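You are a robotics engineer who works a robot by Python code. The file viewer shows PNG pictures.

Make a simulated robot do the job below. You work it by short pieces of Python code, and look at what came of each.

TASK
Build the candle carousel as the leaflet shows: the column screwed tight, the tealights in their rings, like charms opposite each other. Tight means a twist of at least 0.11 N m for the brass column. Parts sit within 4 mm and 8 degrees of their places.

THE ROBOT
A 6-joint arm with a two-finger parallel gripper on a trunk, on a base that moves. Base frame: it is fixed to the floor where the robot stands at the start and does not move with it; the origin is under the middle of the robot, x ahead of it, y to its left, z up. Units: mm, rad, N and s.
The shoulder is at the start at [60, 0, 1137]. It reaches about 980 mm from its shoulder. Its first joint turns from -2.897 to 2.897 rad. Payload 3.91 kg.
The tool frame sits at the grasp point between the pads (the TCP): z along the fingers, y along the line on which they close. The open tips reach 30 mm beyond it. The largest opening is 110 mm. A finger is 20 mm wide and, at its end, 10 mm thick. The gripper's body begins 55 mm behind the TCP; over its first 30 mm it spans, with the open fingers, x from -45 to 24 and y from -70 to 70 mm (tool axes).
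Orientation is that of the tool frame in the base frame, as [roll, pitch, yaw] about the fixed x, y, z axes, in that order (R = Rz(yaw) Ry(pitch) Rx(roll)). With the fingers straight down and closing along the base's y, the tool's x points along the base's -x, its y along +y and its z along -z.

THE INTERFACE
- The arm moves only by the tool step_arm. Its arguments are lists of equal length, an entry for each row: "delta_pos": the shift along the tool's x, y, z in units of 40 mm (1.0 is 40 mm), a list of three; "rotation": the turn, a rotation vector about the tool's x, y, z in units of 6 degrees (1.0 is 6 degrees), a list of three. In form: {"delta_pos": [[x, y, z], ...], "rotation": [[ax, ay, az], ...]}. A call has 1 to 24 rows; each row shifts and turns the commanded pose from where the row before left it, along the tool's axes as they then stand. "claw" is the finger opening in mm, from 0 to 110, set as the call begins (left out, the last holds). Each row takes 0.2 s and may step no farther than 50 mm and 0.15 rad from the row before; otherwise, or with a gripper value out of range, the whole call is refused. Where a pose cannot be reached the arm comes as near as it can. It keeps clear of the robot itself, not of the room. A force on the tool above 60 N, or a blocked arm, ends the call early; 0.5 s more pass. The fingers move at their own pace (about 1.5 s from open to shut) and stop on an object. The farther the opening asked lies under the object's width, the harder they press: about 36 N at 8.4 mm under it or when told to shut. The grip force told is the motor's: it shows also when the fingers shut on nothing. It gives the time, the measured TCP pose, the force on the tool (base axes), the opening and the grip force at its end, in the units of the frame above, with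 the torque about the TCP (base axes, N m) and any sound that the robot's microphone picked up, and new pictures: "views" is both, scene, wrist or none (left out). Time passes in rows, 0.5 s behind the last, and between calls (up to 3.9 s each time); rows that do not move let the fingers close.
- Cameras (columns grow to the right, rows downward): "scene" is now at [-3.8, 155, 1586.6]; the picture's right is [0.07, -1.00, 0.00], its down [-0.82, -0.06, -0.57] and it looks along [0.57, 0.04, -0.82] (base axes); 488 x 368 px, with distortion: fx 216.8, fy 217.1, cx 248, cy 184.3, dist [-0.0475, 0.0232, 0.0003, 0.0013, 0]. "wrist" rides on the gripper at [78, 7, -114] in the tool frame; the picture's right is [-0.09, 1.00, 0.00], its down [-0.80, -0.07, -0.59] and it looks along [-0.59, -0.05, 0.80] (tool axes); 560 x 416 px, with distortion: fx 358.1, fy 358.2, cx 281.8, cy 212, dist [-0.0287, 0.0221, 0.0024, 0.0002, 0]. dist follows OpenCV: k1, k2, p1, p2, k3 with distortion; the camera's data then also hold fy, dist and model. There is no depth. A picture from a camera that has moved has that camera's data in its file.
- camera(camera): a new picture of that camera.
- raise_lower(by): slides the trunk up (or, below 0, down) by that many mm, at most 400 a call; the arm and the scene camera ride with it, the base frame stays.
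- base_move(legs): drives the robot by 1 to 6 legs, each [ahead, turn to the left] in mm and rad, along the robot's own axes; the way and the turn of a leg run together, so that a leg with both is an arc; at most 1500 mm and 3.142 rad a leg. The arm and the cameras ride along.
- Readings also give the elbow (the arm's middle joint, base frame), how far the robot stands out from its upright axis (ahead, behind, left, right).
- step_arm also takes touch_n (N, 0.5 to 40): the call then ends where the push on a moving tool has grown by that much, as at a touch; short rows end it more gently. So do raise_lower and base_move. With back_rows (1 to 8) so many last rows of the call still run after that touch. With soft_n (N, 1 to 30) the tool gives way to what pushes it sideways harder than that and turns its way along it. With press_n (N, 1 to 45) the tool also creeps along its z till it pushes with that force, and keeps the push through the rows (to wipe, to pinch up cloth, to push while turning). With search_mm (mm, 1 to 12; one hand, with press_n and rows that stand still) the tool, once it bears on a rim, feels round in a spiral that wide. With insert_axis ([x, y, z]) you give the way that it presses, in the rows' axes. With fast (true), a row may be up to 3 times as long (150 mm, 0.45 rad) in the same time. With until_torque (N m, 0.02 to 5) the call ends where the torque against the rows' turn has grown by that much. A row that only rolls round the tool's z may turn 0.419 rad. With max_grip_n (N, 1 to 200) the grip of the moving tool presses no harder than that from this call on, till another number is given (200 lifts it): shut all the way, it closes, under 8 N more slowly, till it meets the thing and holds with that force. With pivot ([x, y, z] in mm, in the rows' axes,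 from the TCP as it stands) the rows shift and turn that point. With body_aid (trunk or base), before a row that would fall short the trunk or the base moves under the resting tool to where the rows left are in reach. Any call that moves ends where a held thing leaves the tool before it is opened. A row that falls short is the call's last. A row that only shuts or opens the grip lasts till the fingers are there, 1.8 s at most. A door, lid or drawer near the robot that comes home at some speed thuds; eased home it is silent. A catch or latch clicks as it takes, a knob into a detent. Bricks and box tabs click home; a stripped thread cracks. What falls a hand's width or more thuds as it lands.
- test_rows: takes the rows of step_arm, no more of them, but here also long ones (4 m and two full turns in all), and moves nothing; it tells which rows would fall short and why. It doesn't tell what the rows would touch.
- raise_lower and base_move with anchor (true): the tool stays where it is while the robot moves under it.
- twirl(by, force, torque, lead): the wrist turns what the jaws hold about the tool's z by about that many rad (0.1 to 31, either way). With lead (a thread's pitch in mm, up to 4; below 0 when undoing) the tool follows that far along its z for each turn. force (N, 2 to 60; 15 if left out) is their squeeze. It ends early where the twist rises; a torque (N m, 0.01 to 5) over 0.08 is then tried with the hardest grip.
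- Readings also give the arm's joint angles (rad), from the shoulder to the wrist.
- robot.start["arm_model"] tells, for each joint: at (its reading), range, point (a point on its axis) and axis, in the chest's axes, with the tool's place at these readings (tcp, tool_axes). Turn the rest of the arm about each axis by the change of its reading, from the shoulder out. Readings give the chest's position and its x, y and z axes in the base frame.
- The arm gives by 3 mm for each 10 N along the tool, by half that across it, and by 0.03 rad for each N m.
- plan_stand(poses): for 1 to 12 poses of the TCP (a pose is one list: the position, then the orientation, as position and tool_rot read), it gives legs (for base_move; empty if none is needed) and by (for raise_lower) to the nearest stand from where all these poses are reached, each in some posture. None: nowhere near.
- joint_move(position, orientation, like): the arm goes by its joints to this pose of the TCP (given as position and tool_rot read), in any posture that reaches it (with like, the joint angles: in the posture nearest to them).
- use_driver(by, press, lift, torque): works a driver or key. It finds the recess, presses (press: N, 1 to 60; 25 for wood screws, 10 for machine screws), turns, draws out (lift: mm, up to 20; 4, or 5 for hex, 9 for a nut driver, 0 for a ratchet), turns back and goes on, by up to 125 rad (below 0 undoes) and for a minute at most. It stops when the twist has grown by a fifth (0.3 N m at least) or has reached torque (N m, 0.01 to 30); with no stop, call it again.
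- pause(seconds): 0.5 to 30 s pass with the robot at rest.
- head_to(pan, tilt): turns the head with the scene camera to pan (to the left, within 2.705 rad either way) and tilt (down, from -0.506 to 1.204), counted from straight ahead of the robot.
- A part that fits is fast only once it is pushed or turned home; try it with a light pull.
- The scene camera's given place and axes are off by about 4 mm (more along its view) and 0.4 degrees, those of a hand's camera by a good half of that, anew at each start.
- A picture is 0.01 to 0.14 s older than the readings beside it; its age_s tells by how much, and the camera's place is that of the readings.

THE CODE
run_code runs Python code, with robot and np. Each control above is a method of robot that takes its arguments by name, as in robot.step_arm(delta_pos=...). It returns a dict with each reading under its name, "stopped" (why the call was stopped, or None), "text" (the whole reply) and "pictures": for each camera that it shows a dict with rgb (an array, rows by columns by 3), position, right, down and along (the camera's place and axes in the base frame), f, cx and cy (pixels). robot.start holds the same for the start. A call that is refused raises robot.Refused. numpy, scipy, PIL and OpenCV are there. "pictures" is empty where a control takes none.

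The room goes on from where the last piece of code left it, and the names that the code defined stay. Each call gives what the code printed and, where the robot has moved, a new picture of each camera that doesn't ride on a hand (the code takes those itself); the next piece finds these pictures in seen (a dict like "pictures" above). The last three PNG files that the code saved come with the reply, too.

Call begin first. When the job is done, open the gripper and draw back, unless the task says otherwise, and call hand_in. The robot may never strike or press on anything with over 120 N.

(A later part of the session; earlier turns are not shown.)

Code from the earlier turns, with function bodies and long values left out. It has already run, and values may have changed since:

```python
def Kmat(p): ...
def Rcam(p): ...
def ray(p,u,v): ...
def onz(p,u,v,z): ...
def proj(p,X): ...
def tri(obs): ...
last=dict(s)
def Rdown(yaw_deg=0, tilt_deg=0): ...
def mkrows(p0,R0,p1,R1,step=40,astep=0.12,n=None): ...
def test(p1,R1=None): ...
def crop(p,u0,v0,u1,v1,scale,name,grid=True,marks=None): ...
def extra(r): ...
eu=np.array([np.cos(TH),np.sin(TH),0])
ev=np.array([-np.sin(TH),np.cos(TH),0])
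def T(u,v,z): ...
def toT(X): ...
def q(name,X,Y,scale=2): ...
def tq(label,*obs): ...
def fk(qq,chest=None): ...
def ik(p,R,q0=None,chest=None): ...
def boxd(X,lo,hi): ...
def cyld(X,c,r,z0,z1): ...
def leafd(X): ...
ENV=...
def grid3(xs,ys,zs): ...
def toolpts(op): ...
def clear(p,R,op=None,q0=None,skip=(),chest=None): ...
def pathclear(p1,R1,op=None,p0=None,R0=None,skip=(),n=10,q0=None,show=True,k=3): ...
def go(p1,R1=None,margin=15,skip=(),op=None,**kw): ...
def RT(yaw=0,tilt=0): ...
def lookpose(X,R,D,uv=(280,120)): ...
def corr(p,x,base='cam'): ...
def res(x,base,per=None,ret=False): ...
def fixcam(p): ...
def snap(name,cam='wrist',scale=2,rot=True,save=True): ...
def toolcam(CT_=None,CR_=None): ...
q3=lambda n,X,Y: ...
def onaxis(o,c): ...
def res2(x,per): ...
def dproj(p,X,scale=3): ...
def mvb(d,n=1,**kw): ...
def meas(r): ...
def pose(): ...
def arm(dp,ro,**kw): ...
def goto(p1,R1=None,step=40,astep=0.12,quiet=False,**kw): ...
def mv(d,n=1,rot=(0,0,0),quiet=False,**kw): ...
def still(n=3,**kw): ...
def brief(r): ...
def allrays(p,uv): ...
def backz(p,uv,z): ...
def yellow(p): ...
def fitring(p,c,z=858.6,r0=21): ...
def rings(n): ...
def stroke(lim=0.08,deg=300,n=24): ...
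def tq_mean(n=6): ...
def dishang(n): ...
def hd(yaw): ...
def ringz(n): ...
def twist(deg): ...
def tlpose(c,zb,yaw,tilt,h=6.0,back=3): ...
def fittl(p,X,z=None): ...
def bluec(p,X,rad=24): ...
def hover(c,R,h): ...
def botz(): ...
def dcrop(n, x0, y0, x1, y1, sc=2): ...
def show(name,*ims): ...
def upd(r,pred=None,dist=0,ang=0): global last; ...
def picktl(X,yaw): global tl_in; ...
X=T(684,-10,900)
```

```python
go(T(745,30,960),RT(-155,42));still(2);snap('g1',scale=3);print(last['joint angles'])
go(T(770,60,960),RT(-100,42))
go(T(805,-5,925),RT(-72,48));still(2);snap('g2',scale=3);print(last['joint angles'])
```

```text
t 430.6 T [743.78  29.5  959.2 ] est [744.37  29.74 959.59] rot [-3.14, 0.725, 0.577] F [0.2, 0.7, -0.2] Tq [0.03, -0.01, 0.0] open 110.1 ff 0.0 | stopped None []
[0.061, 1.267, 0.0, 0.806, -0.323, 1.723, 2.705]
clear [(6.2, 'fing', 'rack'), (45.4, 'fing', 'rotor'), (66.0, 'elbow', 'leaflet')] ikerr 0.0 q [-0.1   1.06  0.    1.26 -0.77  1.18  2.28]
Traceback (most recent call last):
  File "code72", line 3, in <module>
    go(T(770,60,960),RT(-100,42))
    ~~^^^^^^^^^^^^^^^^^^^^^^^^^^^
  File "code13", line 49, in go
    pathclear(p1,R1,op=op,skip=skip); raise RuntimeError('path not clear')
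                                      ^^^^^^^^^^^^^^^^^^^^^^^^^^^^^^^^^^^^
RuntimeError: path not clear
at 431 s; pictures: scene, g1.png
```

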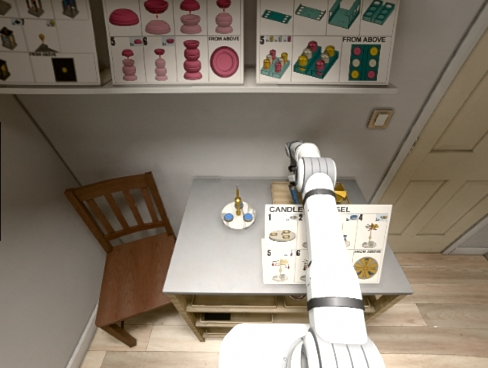

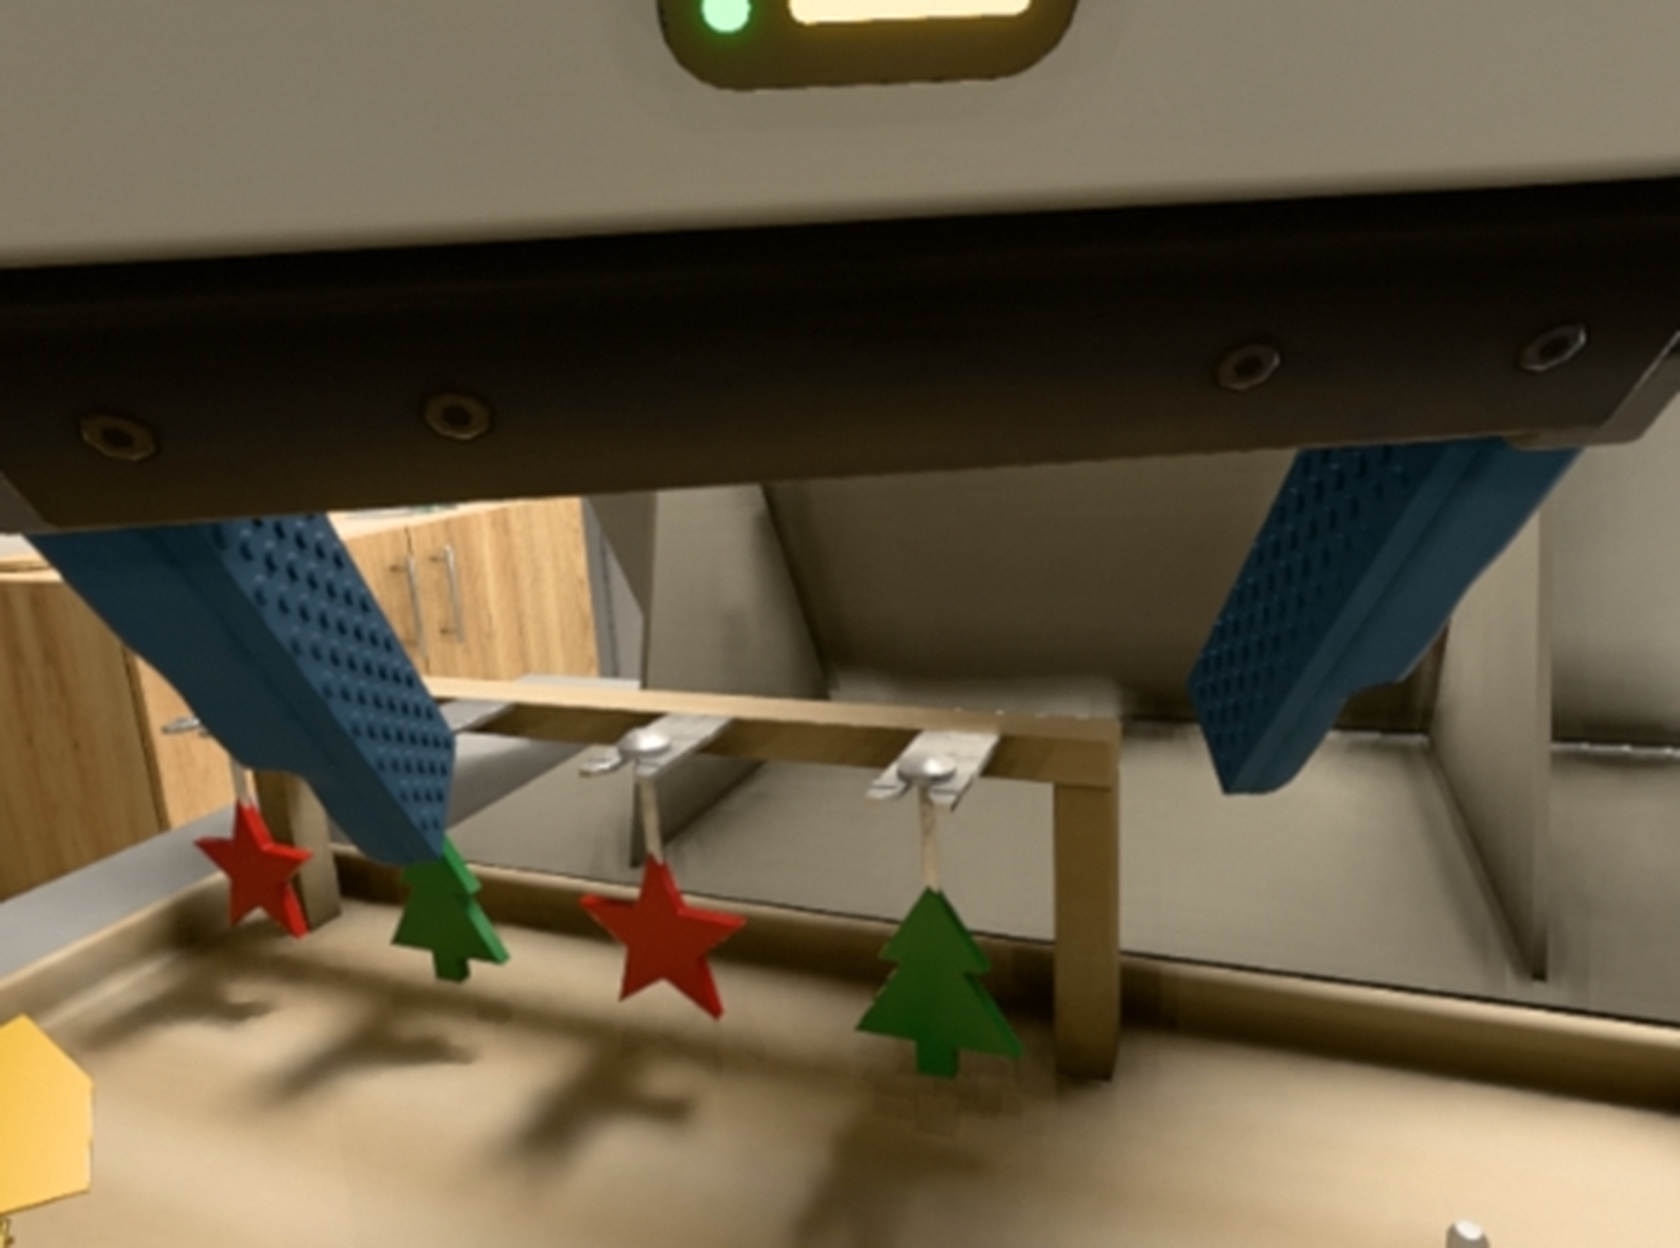

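```python
def onu(o,u):
    p0,d=ray(*o);return toT(p0+d*(u-p0@eu)/(d@eu))
b1=tq('bead1',q3('k2',839,729),q3('k3',501,960),q3('g1',927,769),q3('a2',1273,737),q3('a1',1340,733))
b2=tq('bead2',q3('k2',825,571),q3('k3',280,936),q3('g1',644,743),q3('f1',147,1156),q3('a1',1316,590))
b3=tq('bead3',q3('f1',583,1118),q('f2',279,648),q3('a2',965,522),q3('k3',65,916))
b4=tq('bead4',q3('f1',1005,1080),q('f2',737,610),q3('k1',1020,661))
for lab,xy in [('tree top',(932,888)),('tier L',(879,955)),('tier R',(985,972)),('base L',(857,1028)),('base R',(1017,1057)),('trunk b',(935,1075)),('bead L',(898,768)),('bead R',(957,772)),('bead top',(928,752)),('stem L',(921,840)),('stem R',(936,840)),
 ('star top',(654,856)),('star L',(581,900)),('star R',(742,918)),('star bl',(619,999)),('star br',(717,1018))]:
    print(lab,onu(q3('g1',*xy),685.5 if 'bead' not in lab and 'stem' not in lab else 684))
go(T(770,50,985),RT(-150,42));go(T(790,50,985),RT(-90,42))
go(T(815,-5,925),RT(-76,48),margin=12);still(2);snap('g2',scale=3);print(last['joint angles'])
```

```text
bead1 [685.25  22.09 921.38] [0.99 0.4  1.   1.47 0.41]
bead2 [684.7  -37.65 922.19] [1.11 0.33 0.33 1.34 0.48]
bead3 [685.27 -97.66 922.6 ] [0.58 0.8  0.97 0.88]
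bead4 [ 684.51 -158.07  921.33] [0.94 0.71 1.32]
tree top [685.5   23.16 897.89]
tier L [685.5   11.72 882.14]
tier R [685.5   32.89 881.71]
base L [685.5    6.1  864.96]
base R [685.5   38.63 864.5 ]
trunk b [685.5   22.1  857.31]
bead L [684.    17.08 920.95]
bead R [684.    28.46 921.03]
bead top [684.    23.07 924.54]
stem L [684.    20.94 906.79]
stem R [684.    23.89 907.09]
star top [685.5  -37.25 897.72]
star L [685.5  -57.08 885.03]
star R [685.5  -17.79 886.12]
star bl [685.5  -50.21 861.93]
star br [685.5  -25.89 861.56]
t 432.0 T [770.37  48.13 984.7 ] est [770.13  49.33 984.89] rot [-3.141, 0.735, 0.663] F [0.0, -0.1, -0.4] Tq [-0.02, -0.01, -0.01] open 110.1 ff 0.0 | stopped None []
t 434.3 T [790.55  50.82 986.  ] est [790.23  50.34 985.42] rot [-3.141, 0.731, 1.718] F [-0.5, 0.1, 0.3] Tq [0.05, 0.03, -0.02] open 110.1 ff 0.0 | stopped None []
t 435.4 T [814.87  -6.78 925.7 ] est [814.96  -5.62 925.24] rot [-3.138, 0.837, 1.964] F [0.5, 0.0, -0.1] Tq [-0.03, -0.02, 0.02] open 110.1 ff 0.0 | stopped None []
[-0.017, 1.112, 0.0, 1.319, -1.168, 0.908, 2.203]
at 436 s; pictures: scene, g2.png
```

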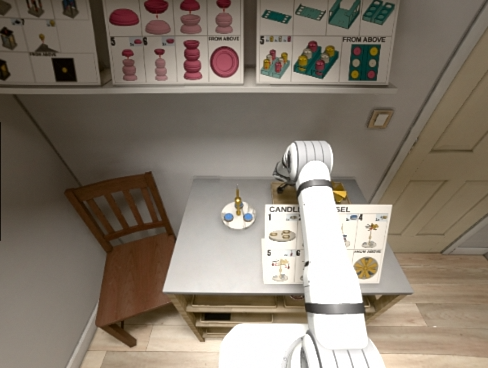

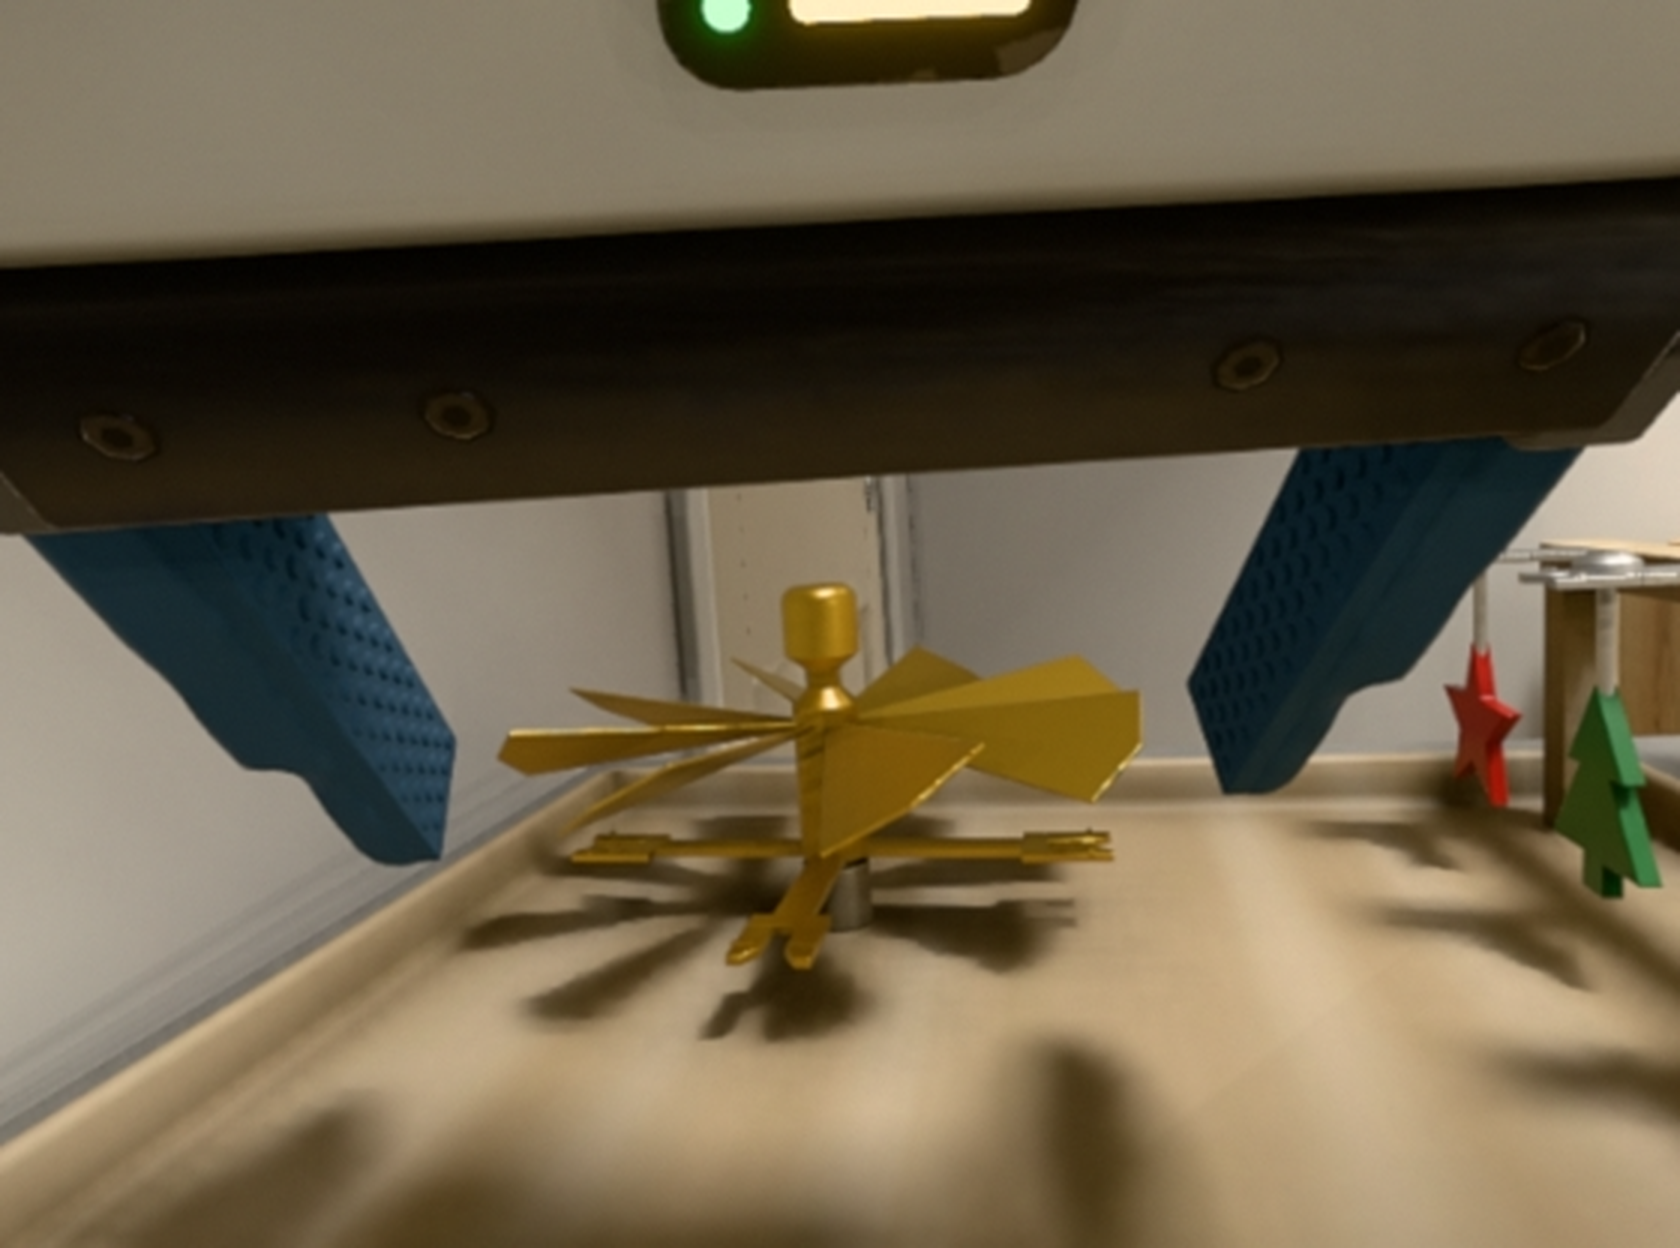

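```python
go(T(800,-10,1000),RT(-76,30));go(T(800,-90,1000),RT(-30,10));go(T(815,-120,975),RT(0,0));still(2);snap('g3',scale=3);print(last['joint angles'])
```

```text
t 437.1 T [ 800.48   -9.99 1000.7 ] est [ 800.15  -10.   1000.22] rot [3.141, 0.52, 1.958] F [-0.6, -1.0, 0.8] Tq [0.0, 0.01, 0.04] open 110.1 ff 0.0 | stopped None []
t 439.1 T [800.83 -89.83 999.8 ] est [800.32 -89.94 999.92] rot [-3.136, 0.18, 2.762] F [-0.7, -0.3, 0.4] Tq [0.03, 0.02, -0.03] open 110.1 ff 0.0 | stopped None []
t 440.5 T [ 813.84 -119.77  975.6 ] est [ 814.61 -119.92  975.2 ] rot [3.139, -0.002, -2.999] F [0.5, -0.1, -0.4] Tq [0.01, -0.01, -0.01] open 110.1 ff 0.0 | stopped None []
[0.354, 1.126, 0.0, 0.913, 0.003, 1.103, -0.354]
at 441 s; pictures: scene, g3.png
```

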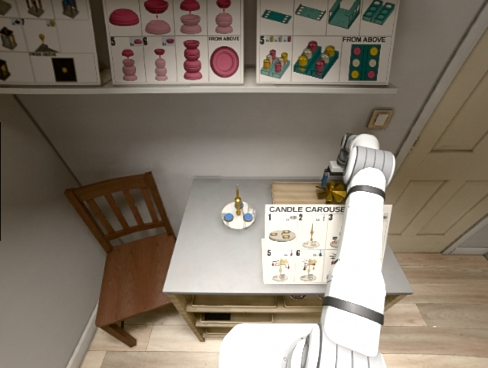

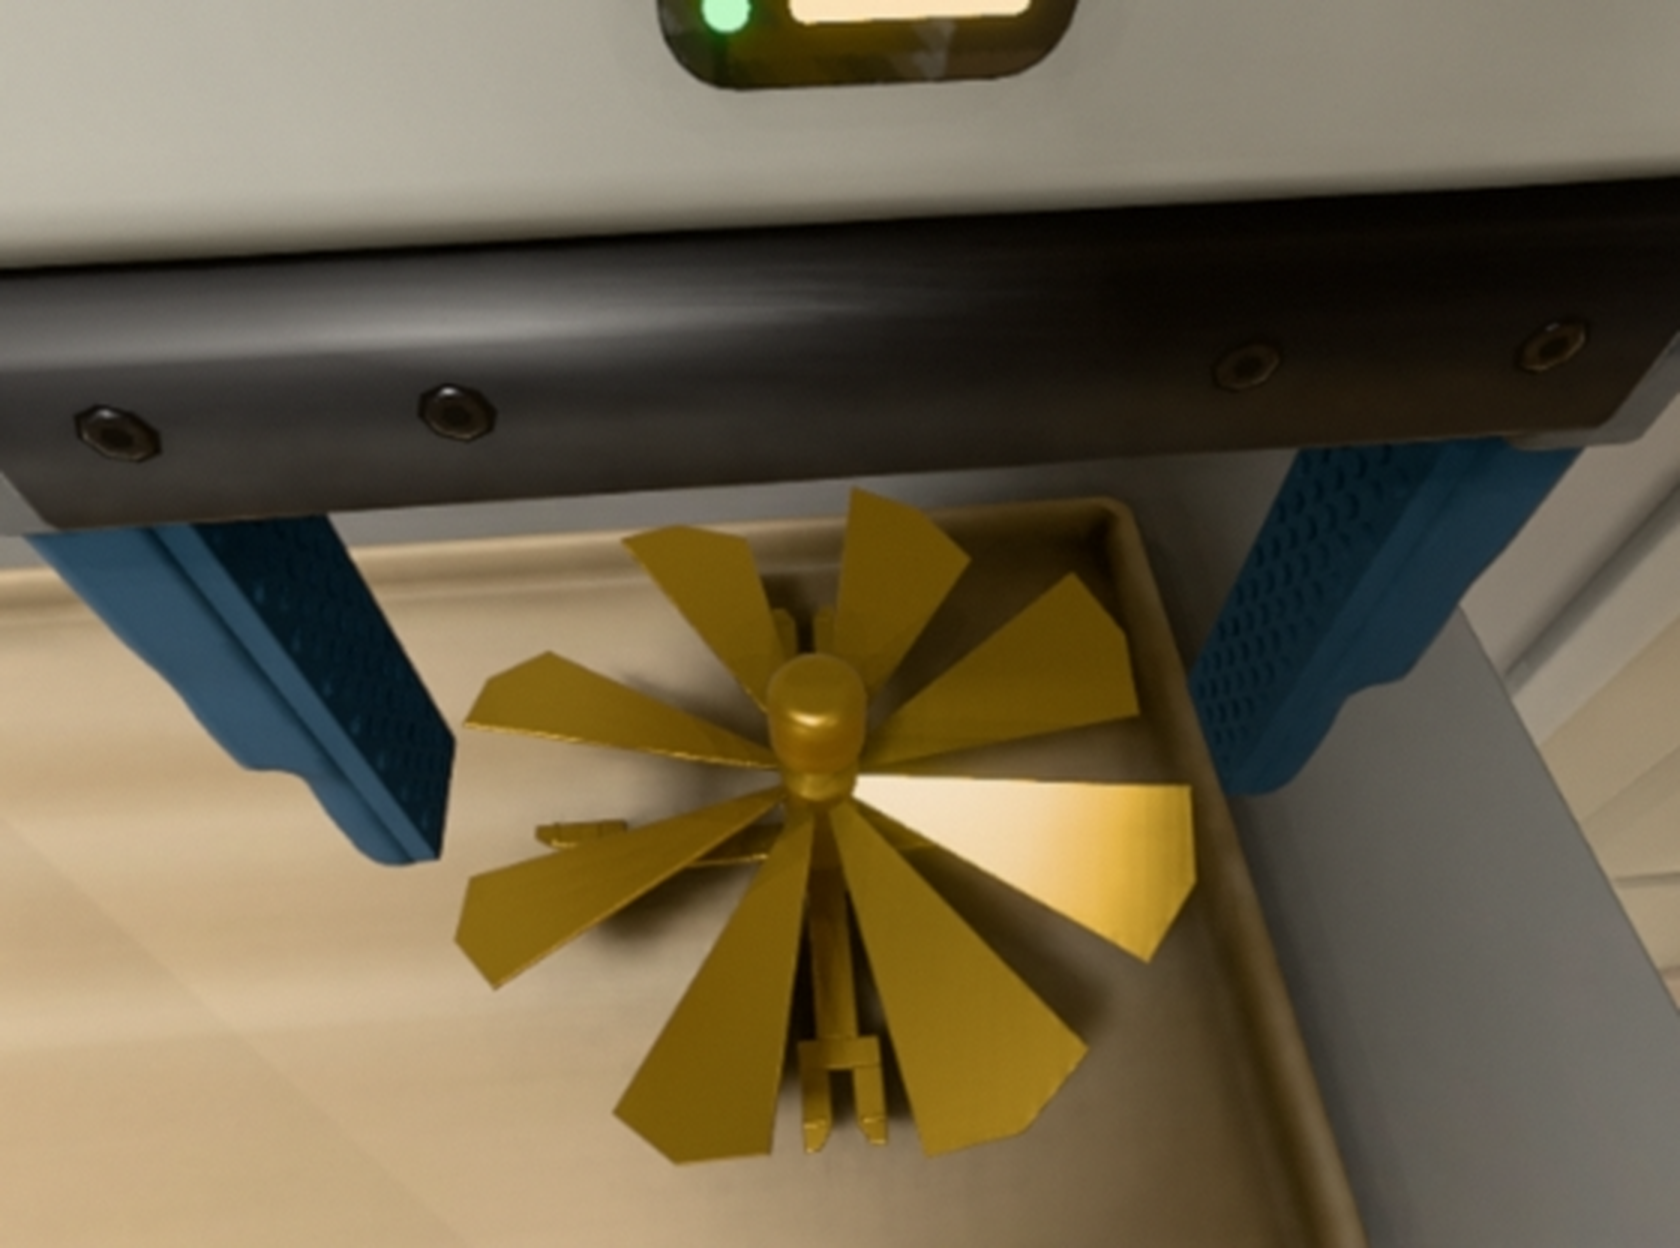

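```python
Xr=tq('knob top',q3('g2',818,586),q3('g3',817,683))
for lab,xy in [('knobL top',(783,598)),('knobR top',(855,595)),('knobL bot',(786,655)),('knobR bot',(858,650)),('neck',(823,675)),('hubL',(797,720)),('hubR',(853,715)),('vane root',(825,727)),('sleeve L',(803,850)),('arm',(840,850)),('post bottom R',(872,922))]:
    print(lab,np.round(onaxis(q3('g2',*xy),Xr),1))
def rel(l,*obs):
    X,e=tri(obs);d=toT(X-Xr);print(l,'r %.1f az %.1f z %.1f'%(np.hypot(*d[:2]),np.degrees(np.arctan2(d[1],d[0])),X[2]),d[:2],e)
rel('near fork tip (left prong)',q3('g2',1113,855),q3('g3',812,1150))
rel('near fork tip (right prong)',q3('g2',1110,834),q3('g3',880,1143))
rel('near fork root L',q3('g2',1024,856),q3('g3',799,1042))
rel('left fork tip',q3('g2',735,960),q3('g3',536,833))
# vane left of the near arm: three outer corners
rel('v1 a',q3('g2',1139,691),q3('g3',770,1153))
rel('v1 b',q3('g2',1141,745),q3('g3',677,1162))
rel('v1 c',q3('g2',1094,801),q3('g3',614,1112))
rel('v2 a',q3('g2',983,744),q3('g3',497,989))
rel('v2 c',q3('g2',823,856),q3('g3',470,878))
for xy in[(829,1069),(856,1068),(829,1120),(859,1118),(802,1069),(882,1066),(800,1042),(877,1037)]: print(xy,toT(onz(*q3('g3',*xy),862)-Xr))
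```

```text
knob top [ 840.85 -119.57  925.14] [0.98 0.98]
knobL top [922.4   7.5]
knobR top [922.   -9.3]
knobL bot [909.    7.8]
knobR bot [909.   -9.1]
neck [903.6  -0.6]
hubL [893.4   6.3]
hubR [893.6  -7. ]
vane root [891.2  -0.2]
sleeve L [861.8   7.1]
arm [861.1  -1.7]
post bottom R [842.7  -8.2]
near fork tip (left prong) r 64.6 az 173.4 z 862.2 [-64.16   7.38] [0.56 0.56]
near fork tip (right prong) r 64.5 az -175.0 z 862.8 [-64.3   -5.59] [0.63 0.63]
near fork root L r 45.3 az 169.3 z 862.6 [-44.49   8.38] [0.81 0.81]
left fork tip r 64.3 az 84.2 z 862.3 [ 6.47 63.99] [0.43 0.43]
v1 a r 71.7 az 168.9 z 900.1 [-70.4   13.82] [0.62 0.62]
v1 b r 75.1 az 157.0 z 892.2 [-69.08  29.38] [0.64 0.64]
v1 c r 71.9 az 145.1 z 884.5 [-58.99  41.18] [0.77 0.77]
v2 a r 71.4 az 124.3 z 900.2 [-40.28  58.96] [0.26 0.26]
v2 c r 71.9 az 100.2 z 884.2 [-12.75  70.72] [0.47 0.47]
(829, 1069) [-49.22   2.8  -63.14]
(856, 1068) [-49.52  -2.55 -63.14]
(829, 1120) [-58.57   3.63 -63.14]
(859, 1118) [-58.74  -2.18 -63.14]
(802, 1069) [-48.73   8.12 -63.14]
(882, 1066) [-49.61  -7.72 -63.14]
(800, 1042) [-43.54   8.14 -63.14]
(877, 1037) [-43.98  -7.37 -63.14]
at 441 s; pictures: none, as the robot has not moved
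```

```python
ENV['rotor']=lambda X:np.minimum(np.minimum(cyld(X,(841,-119.6),76,845,902),cyld(X,(841,-119.6),8.6,845,925.5)),1e3)
go([Xr[0],Xr[1],975],RT(0,0),claw=36)
go([Xr[0],Xr[1],975],RT(-90,0))
go([Xr[0],Xr[1],939],RT(-90,0),margin=5,step=10);still(2);snap('r1',save=False)
go([Xr[0],Xr[1],939],RT(0,0),margin=5);still(2);snap('r2',save=False)
show('a',dcrop('r1',600,560,1080,1000,1.6),dcrop('r2',600,560,1080,1000,1.6))
print(dproj(toolcam(),[(0,0,z) for z in(14,20,30,47,77)]))
```

```text
t 443.1 T [ 838.79 -120.49  976.6 ] est [ 840.28 -119.82  975.44] rot [3.139, 0.002, -3.002] F [-0.2, -0.5, -0.2] Tq [0.0, 0.01, 0.04] open 80.2 ff 0.0 | stopped None []
t 446.9 T [ 840.56 -119.43  974.9 ] est [ 840.7  -119.5   974.95] rot [-3.139, 0.0, 1.709] F [1.4, 0.6, 0.1] Tq [0.0, -0.03, 0.03] open 37.8 ff 0.0 | stopped None []
t 448.4 T [ 840.84 -120.28  939.2 ] est [ 840.85 -119.82  939.07] rot [3.136, 0.0, 1.71] F [0.9, 0.2, 1.4] Tq [-0.03, 0.01, 0.01] open 37.7 ff 0.1 | stopped None []
t 452.9 T [ 840.84 -119.57  938.5 ] est [ 840.85 -119.57  938.75] rot [-3.141, 0.001, -3.005] F [0.6, 0.6, 0.4] Tq [0.02, 0.0, -0.01] open 35.9 ff 0.1 | stopped None []
[[833.05 709.98]
 [833.1  732.22]
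 [833.18 766.25]
 [833.3  816.69]
 [833.47 888.32]]
at 453 s; pictures: scene, a.png
```

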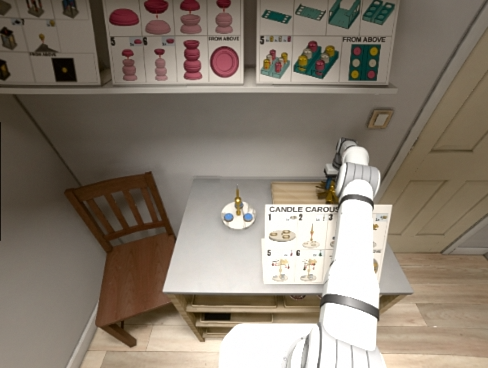

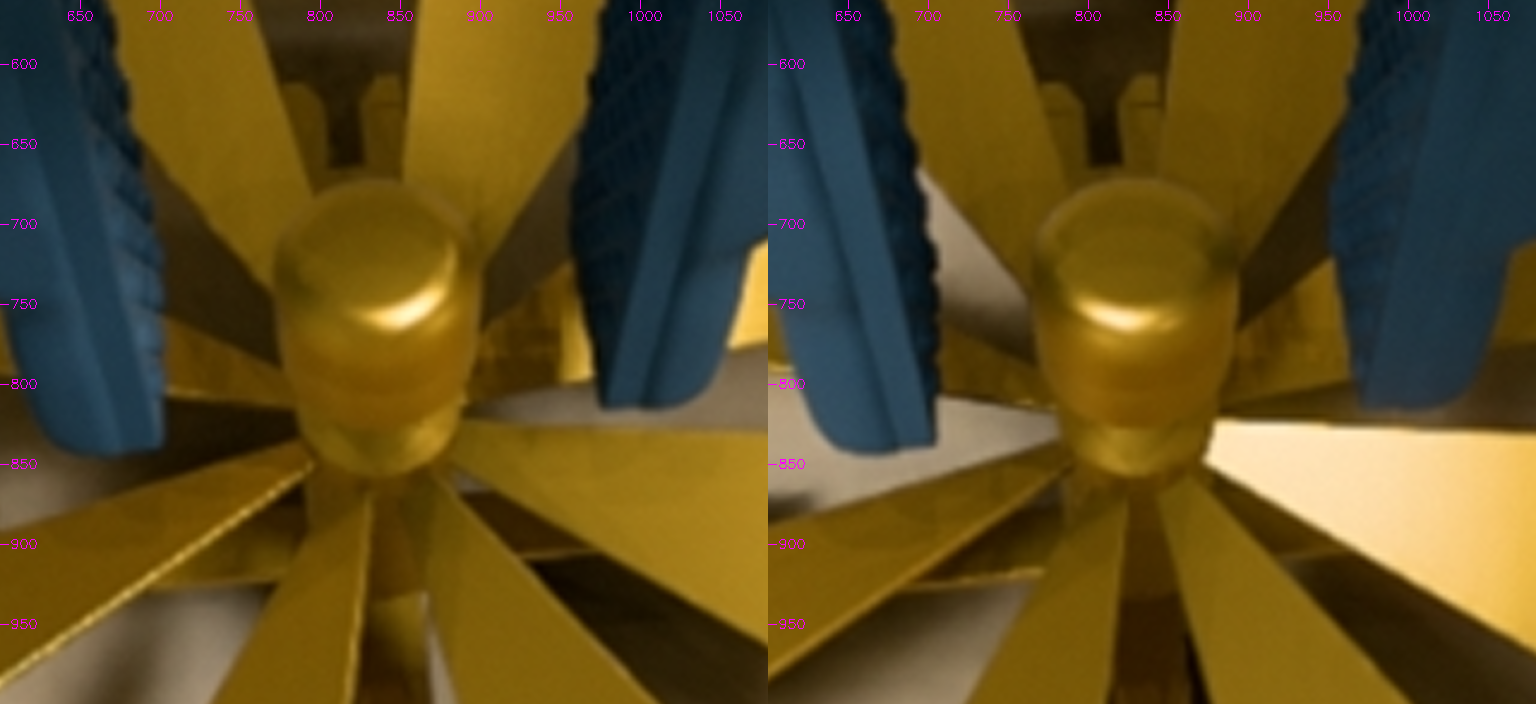

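```python
mv((0.5,0.35,1.5),2)
still(8,claw=0,max_grip_n=24);brief(last);rz=pose()[0][2];snap('r3',save=False)
mv((0,0,-12),8,touch_n=4);mv((0,0,-33),11,touch_n=4)
r=upd(robot.pause(seconds=1.5));brief(r);snap('r4',scale=3)
show('a',dcrop('r3',600,560,1080,1200,1.6),dcrop('r4',600,560,1080,1200,1.6))
```

```text
t 454.1 T [ 841.01 -119.09  936.7 ] est [ 840.52 -118.92  937.11] rot [-3.141, 0.001, -3.005] F [0.2, 0.1, 0.0] Tq [0.03, 0.0, -0.01] open 35.9 ff 0.1 | stopped None []
t 456.6 T [ 841.53 -118.96  936.8 ] est [ 840.76 -118.93  937.03] rot [-3.141, 0.0, -3.005] F [-0.4, -0.8, 1.0] Tq [-0.03, 0.02, -0.01] open 16.7 ff 20.4 | stopped None ['mean force: [-0.27, 0.02, 0.68]']
t 458.6 T [ 839.71 -120.42  948.9 ] est [ 840.53 -119.25  949.  ] rot [-3.141, 0.0, -3.005] F [-0.5, 0.4, -0.5] Tq [0.01, -0.03, -0.01] open 16.7 ff 20.7 | stopped None []
t 461.3 T [ 839.96 -120.05  983.1 ] est [ 840.4  -119.4   982.23] rot [-3.141, 0.0, -3.005] F [0.3, 0.5, -1.1] Tq [-0.01, 0.01, 0.0] open 16.7 ff 20.6 | stopped None []
t 462.8 T [ 840.18 -119.98  983.  ] est [ 840.4  -119.4   982.23] rot [-3.141, 0.0, -3.005] F [0.2, -0.5, -0.9] Tq [0.02, 0.02, 0.01] open 16.7 ff 21.3 | stopped None ['mean force: [-0.01, 0.1, -0.39]']
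at 463 s; pictures: scene, r4.png, a.png
```

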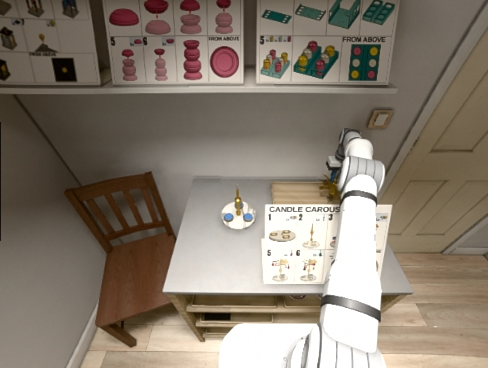

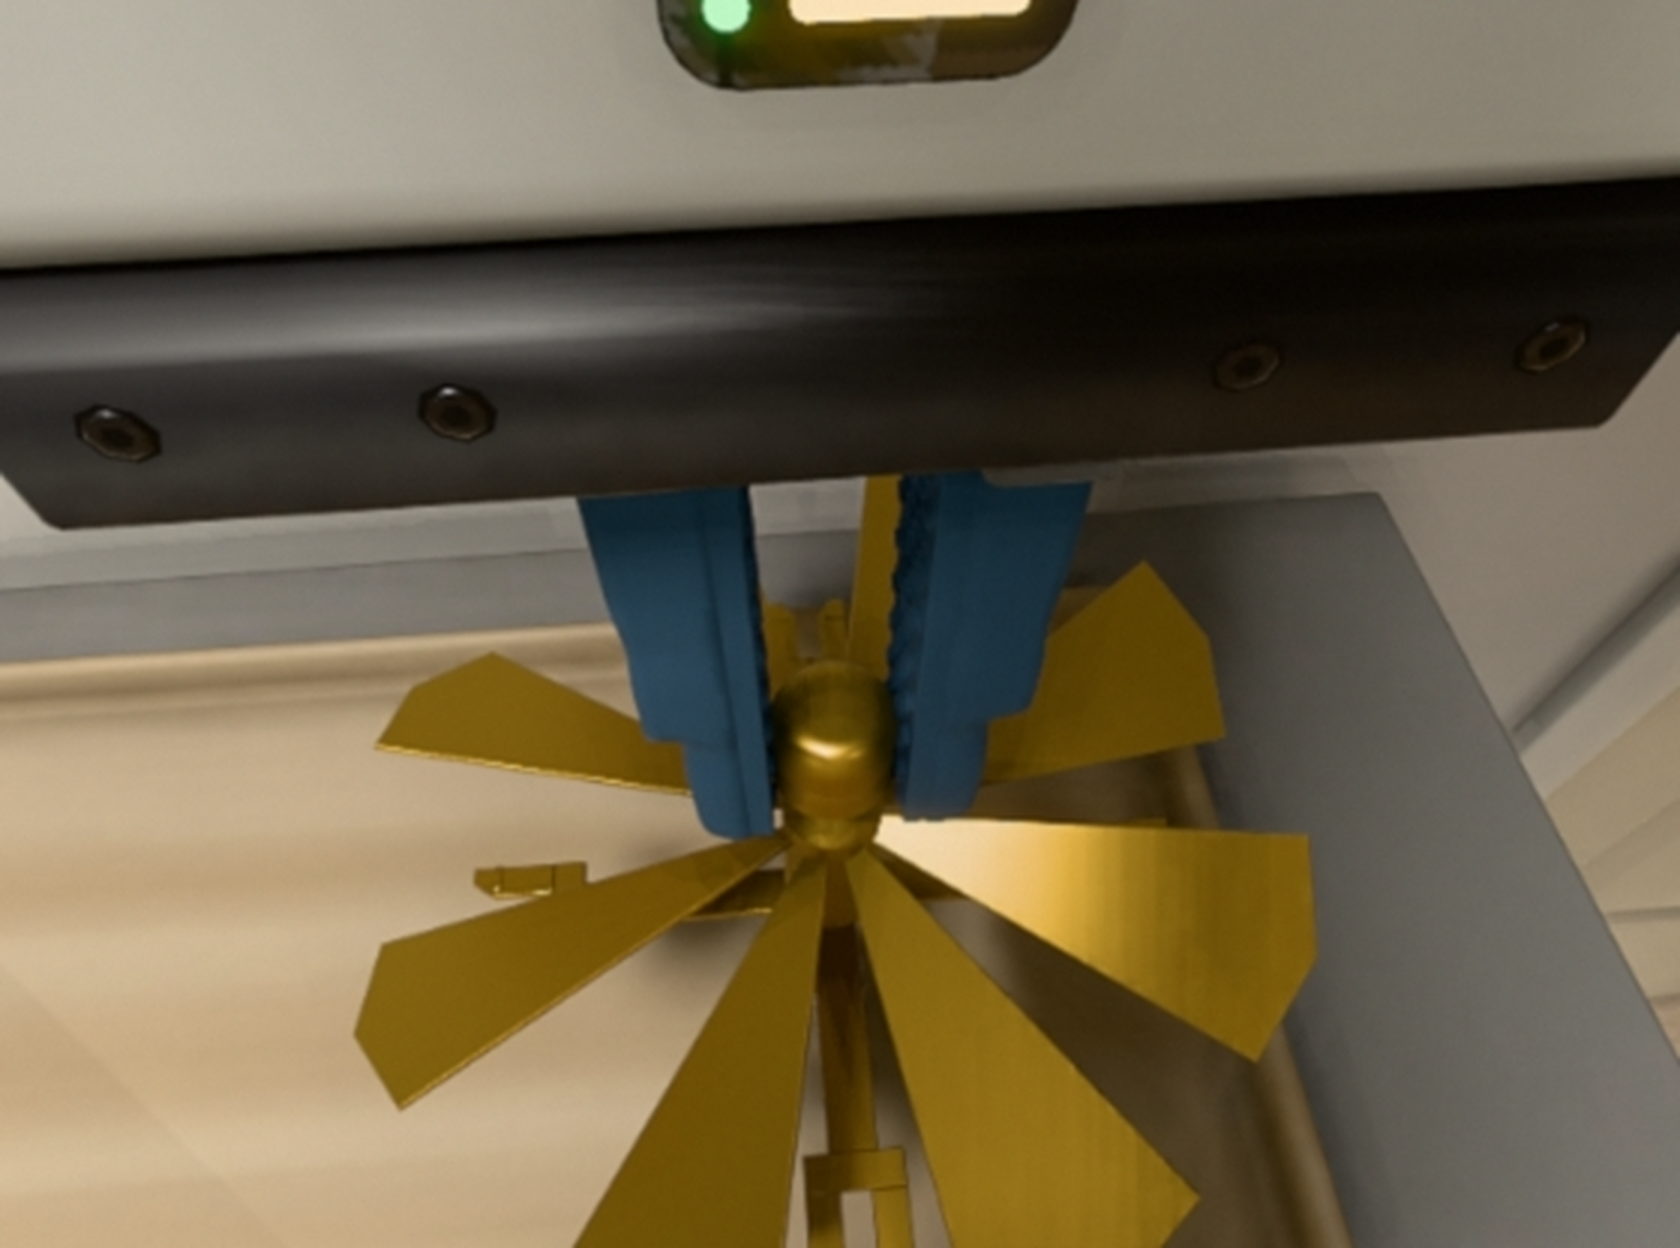

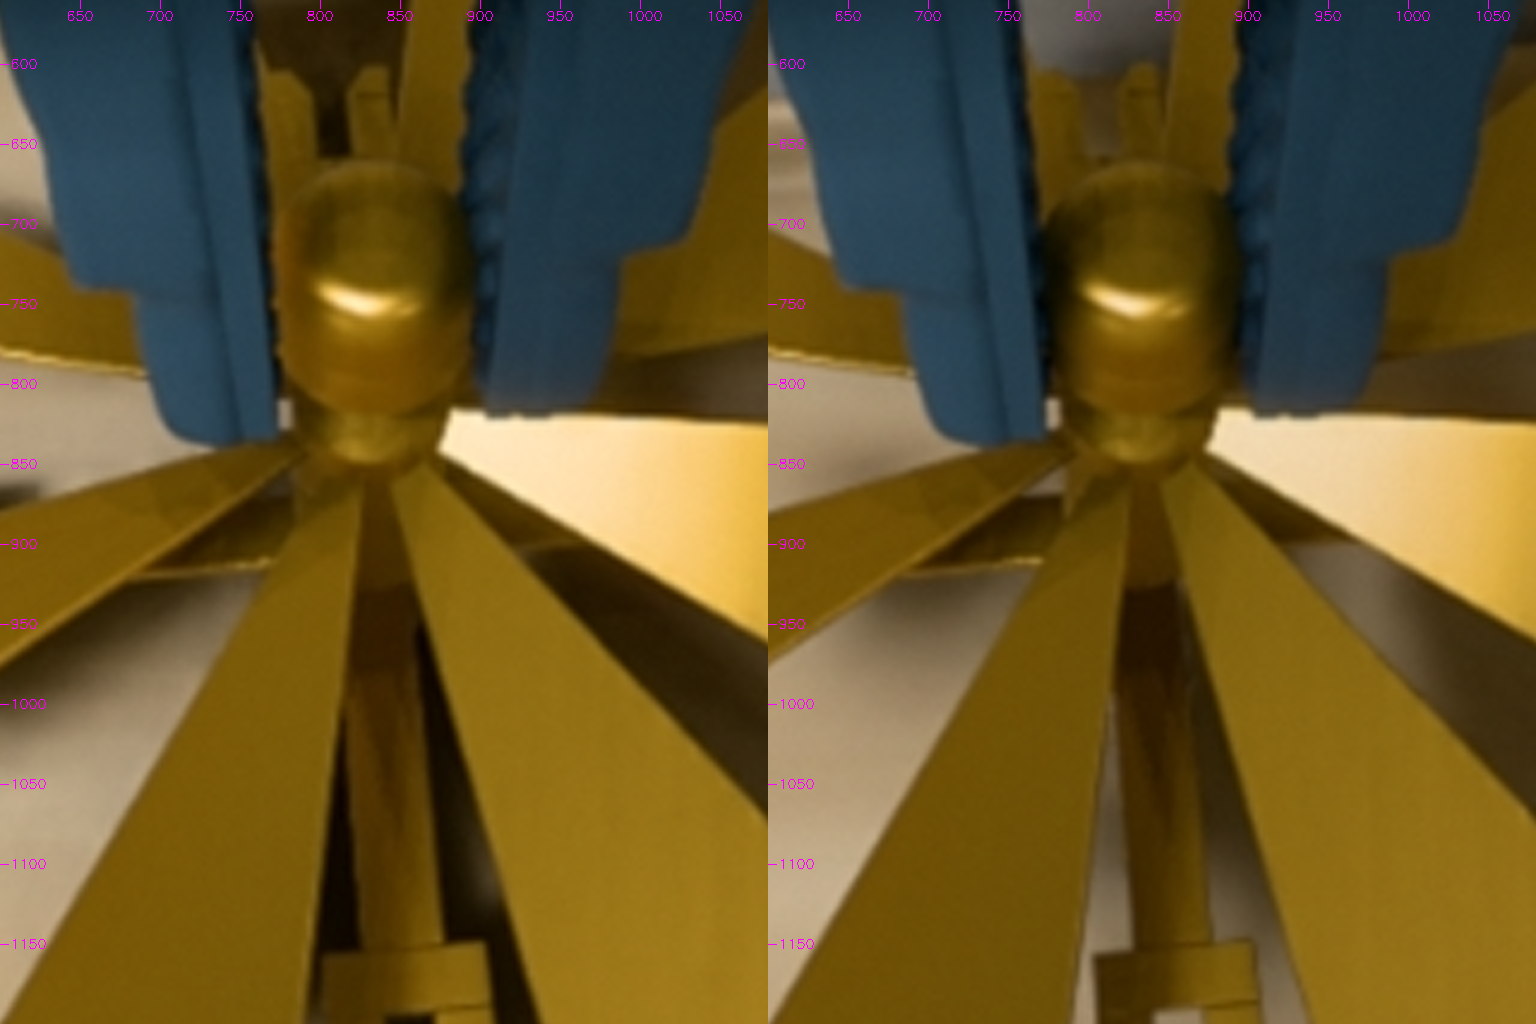

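```python
ENV['rotor']=lambda X:cyld(X,(841,-119.6),7,845,892)
C=T(719.7,328.7,0)
go(T(830,-110,1030),RT(0,0),step=20)
go(T(722,0,1080),RT(0,0),step=25)
go(T(715,180,1128),RT(0,0),step=25)
go(C+[0,0,1128]-25*ev,RT(0,0),step=20);still(2);snap('r5',scale=3)
go(C+[0,0,1128],RT(0,0),step=10);still(2);snap('r6',scale=3)
```

```text
t 463.9 T [ 829.99 -109.24 1029.8 ] est [ 830.   -109.84 1029.96] rot [-3.141, 0.0, -3.005] F [0.0, 0.1, -1.0] Tq [-0.04, 0.02, 0.01] open 16.7 ff 20.6 | stopped None []
t 465.7 T [ 721.15   -0.31 1082.2 ] est [ 721.74   -0.1  1080.67] rot [3.141, -0.002, -2.994] F [0.3, 0.5, 0.0] Tq [0.0, 0.03, 0.01] open 16.7 ff 21.1 | stopped None []
t 467.7 T [ 714.93  180.97 1128.  ] est [ 714.97  180.36 1128.  ] rot [-3.14, -0.002, -2.994] F [-0.1, 0.3, -0.1] Tq [0.03, 0.02, -0.02] open 16.7 ff 21.3 | stopped None []
t 469.6 T [ 718.54  302.88 1127.1 ] est [ 719.31  303.42 1127.69] rot [3.141, -0.004, -2.996] F [0.1, -0.2, -0.5] Tq [-0.03, 0.02, -0.05] open 16.7 ff 20.7 | stopped None []
t 471.2 T [ 720.07  327.81 1127.8 ] est [ 719.79  328.49 1127.95] rot [3.141, -0.002, -3.002] F [0.2, -0.2, -0.4] Tq [0.01, 0.0, -0.03] open 16.7 ff 21.0 | stopped None []
at 472 s; pictures: scene, r5.png, r6.png
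```

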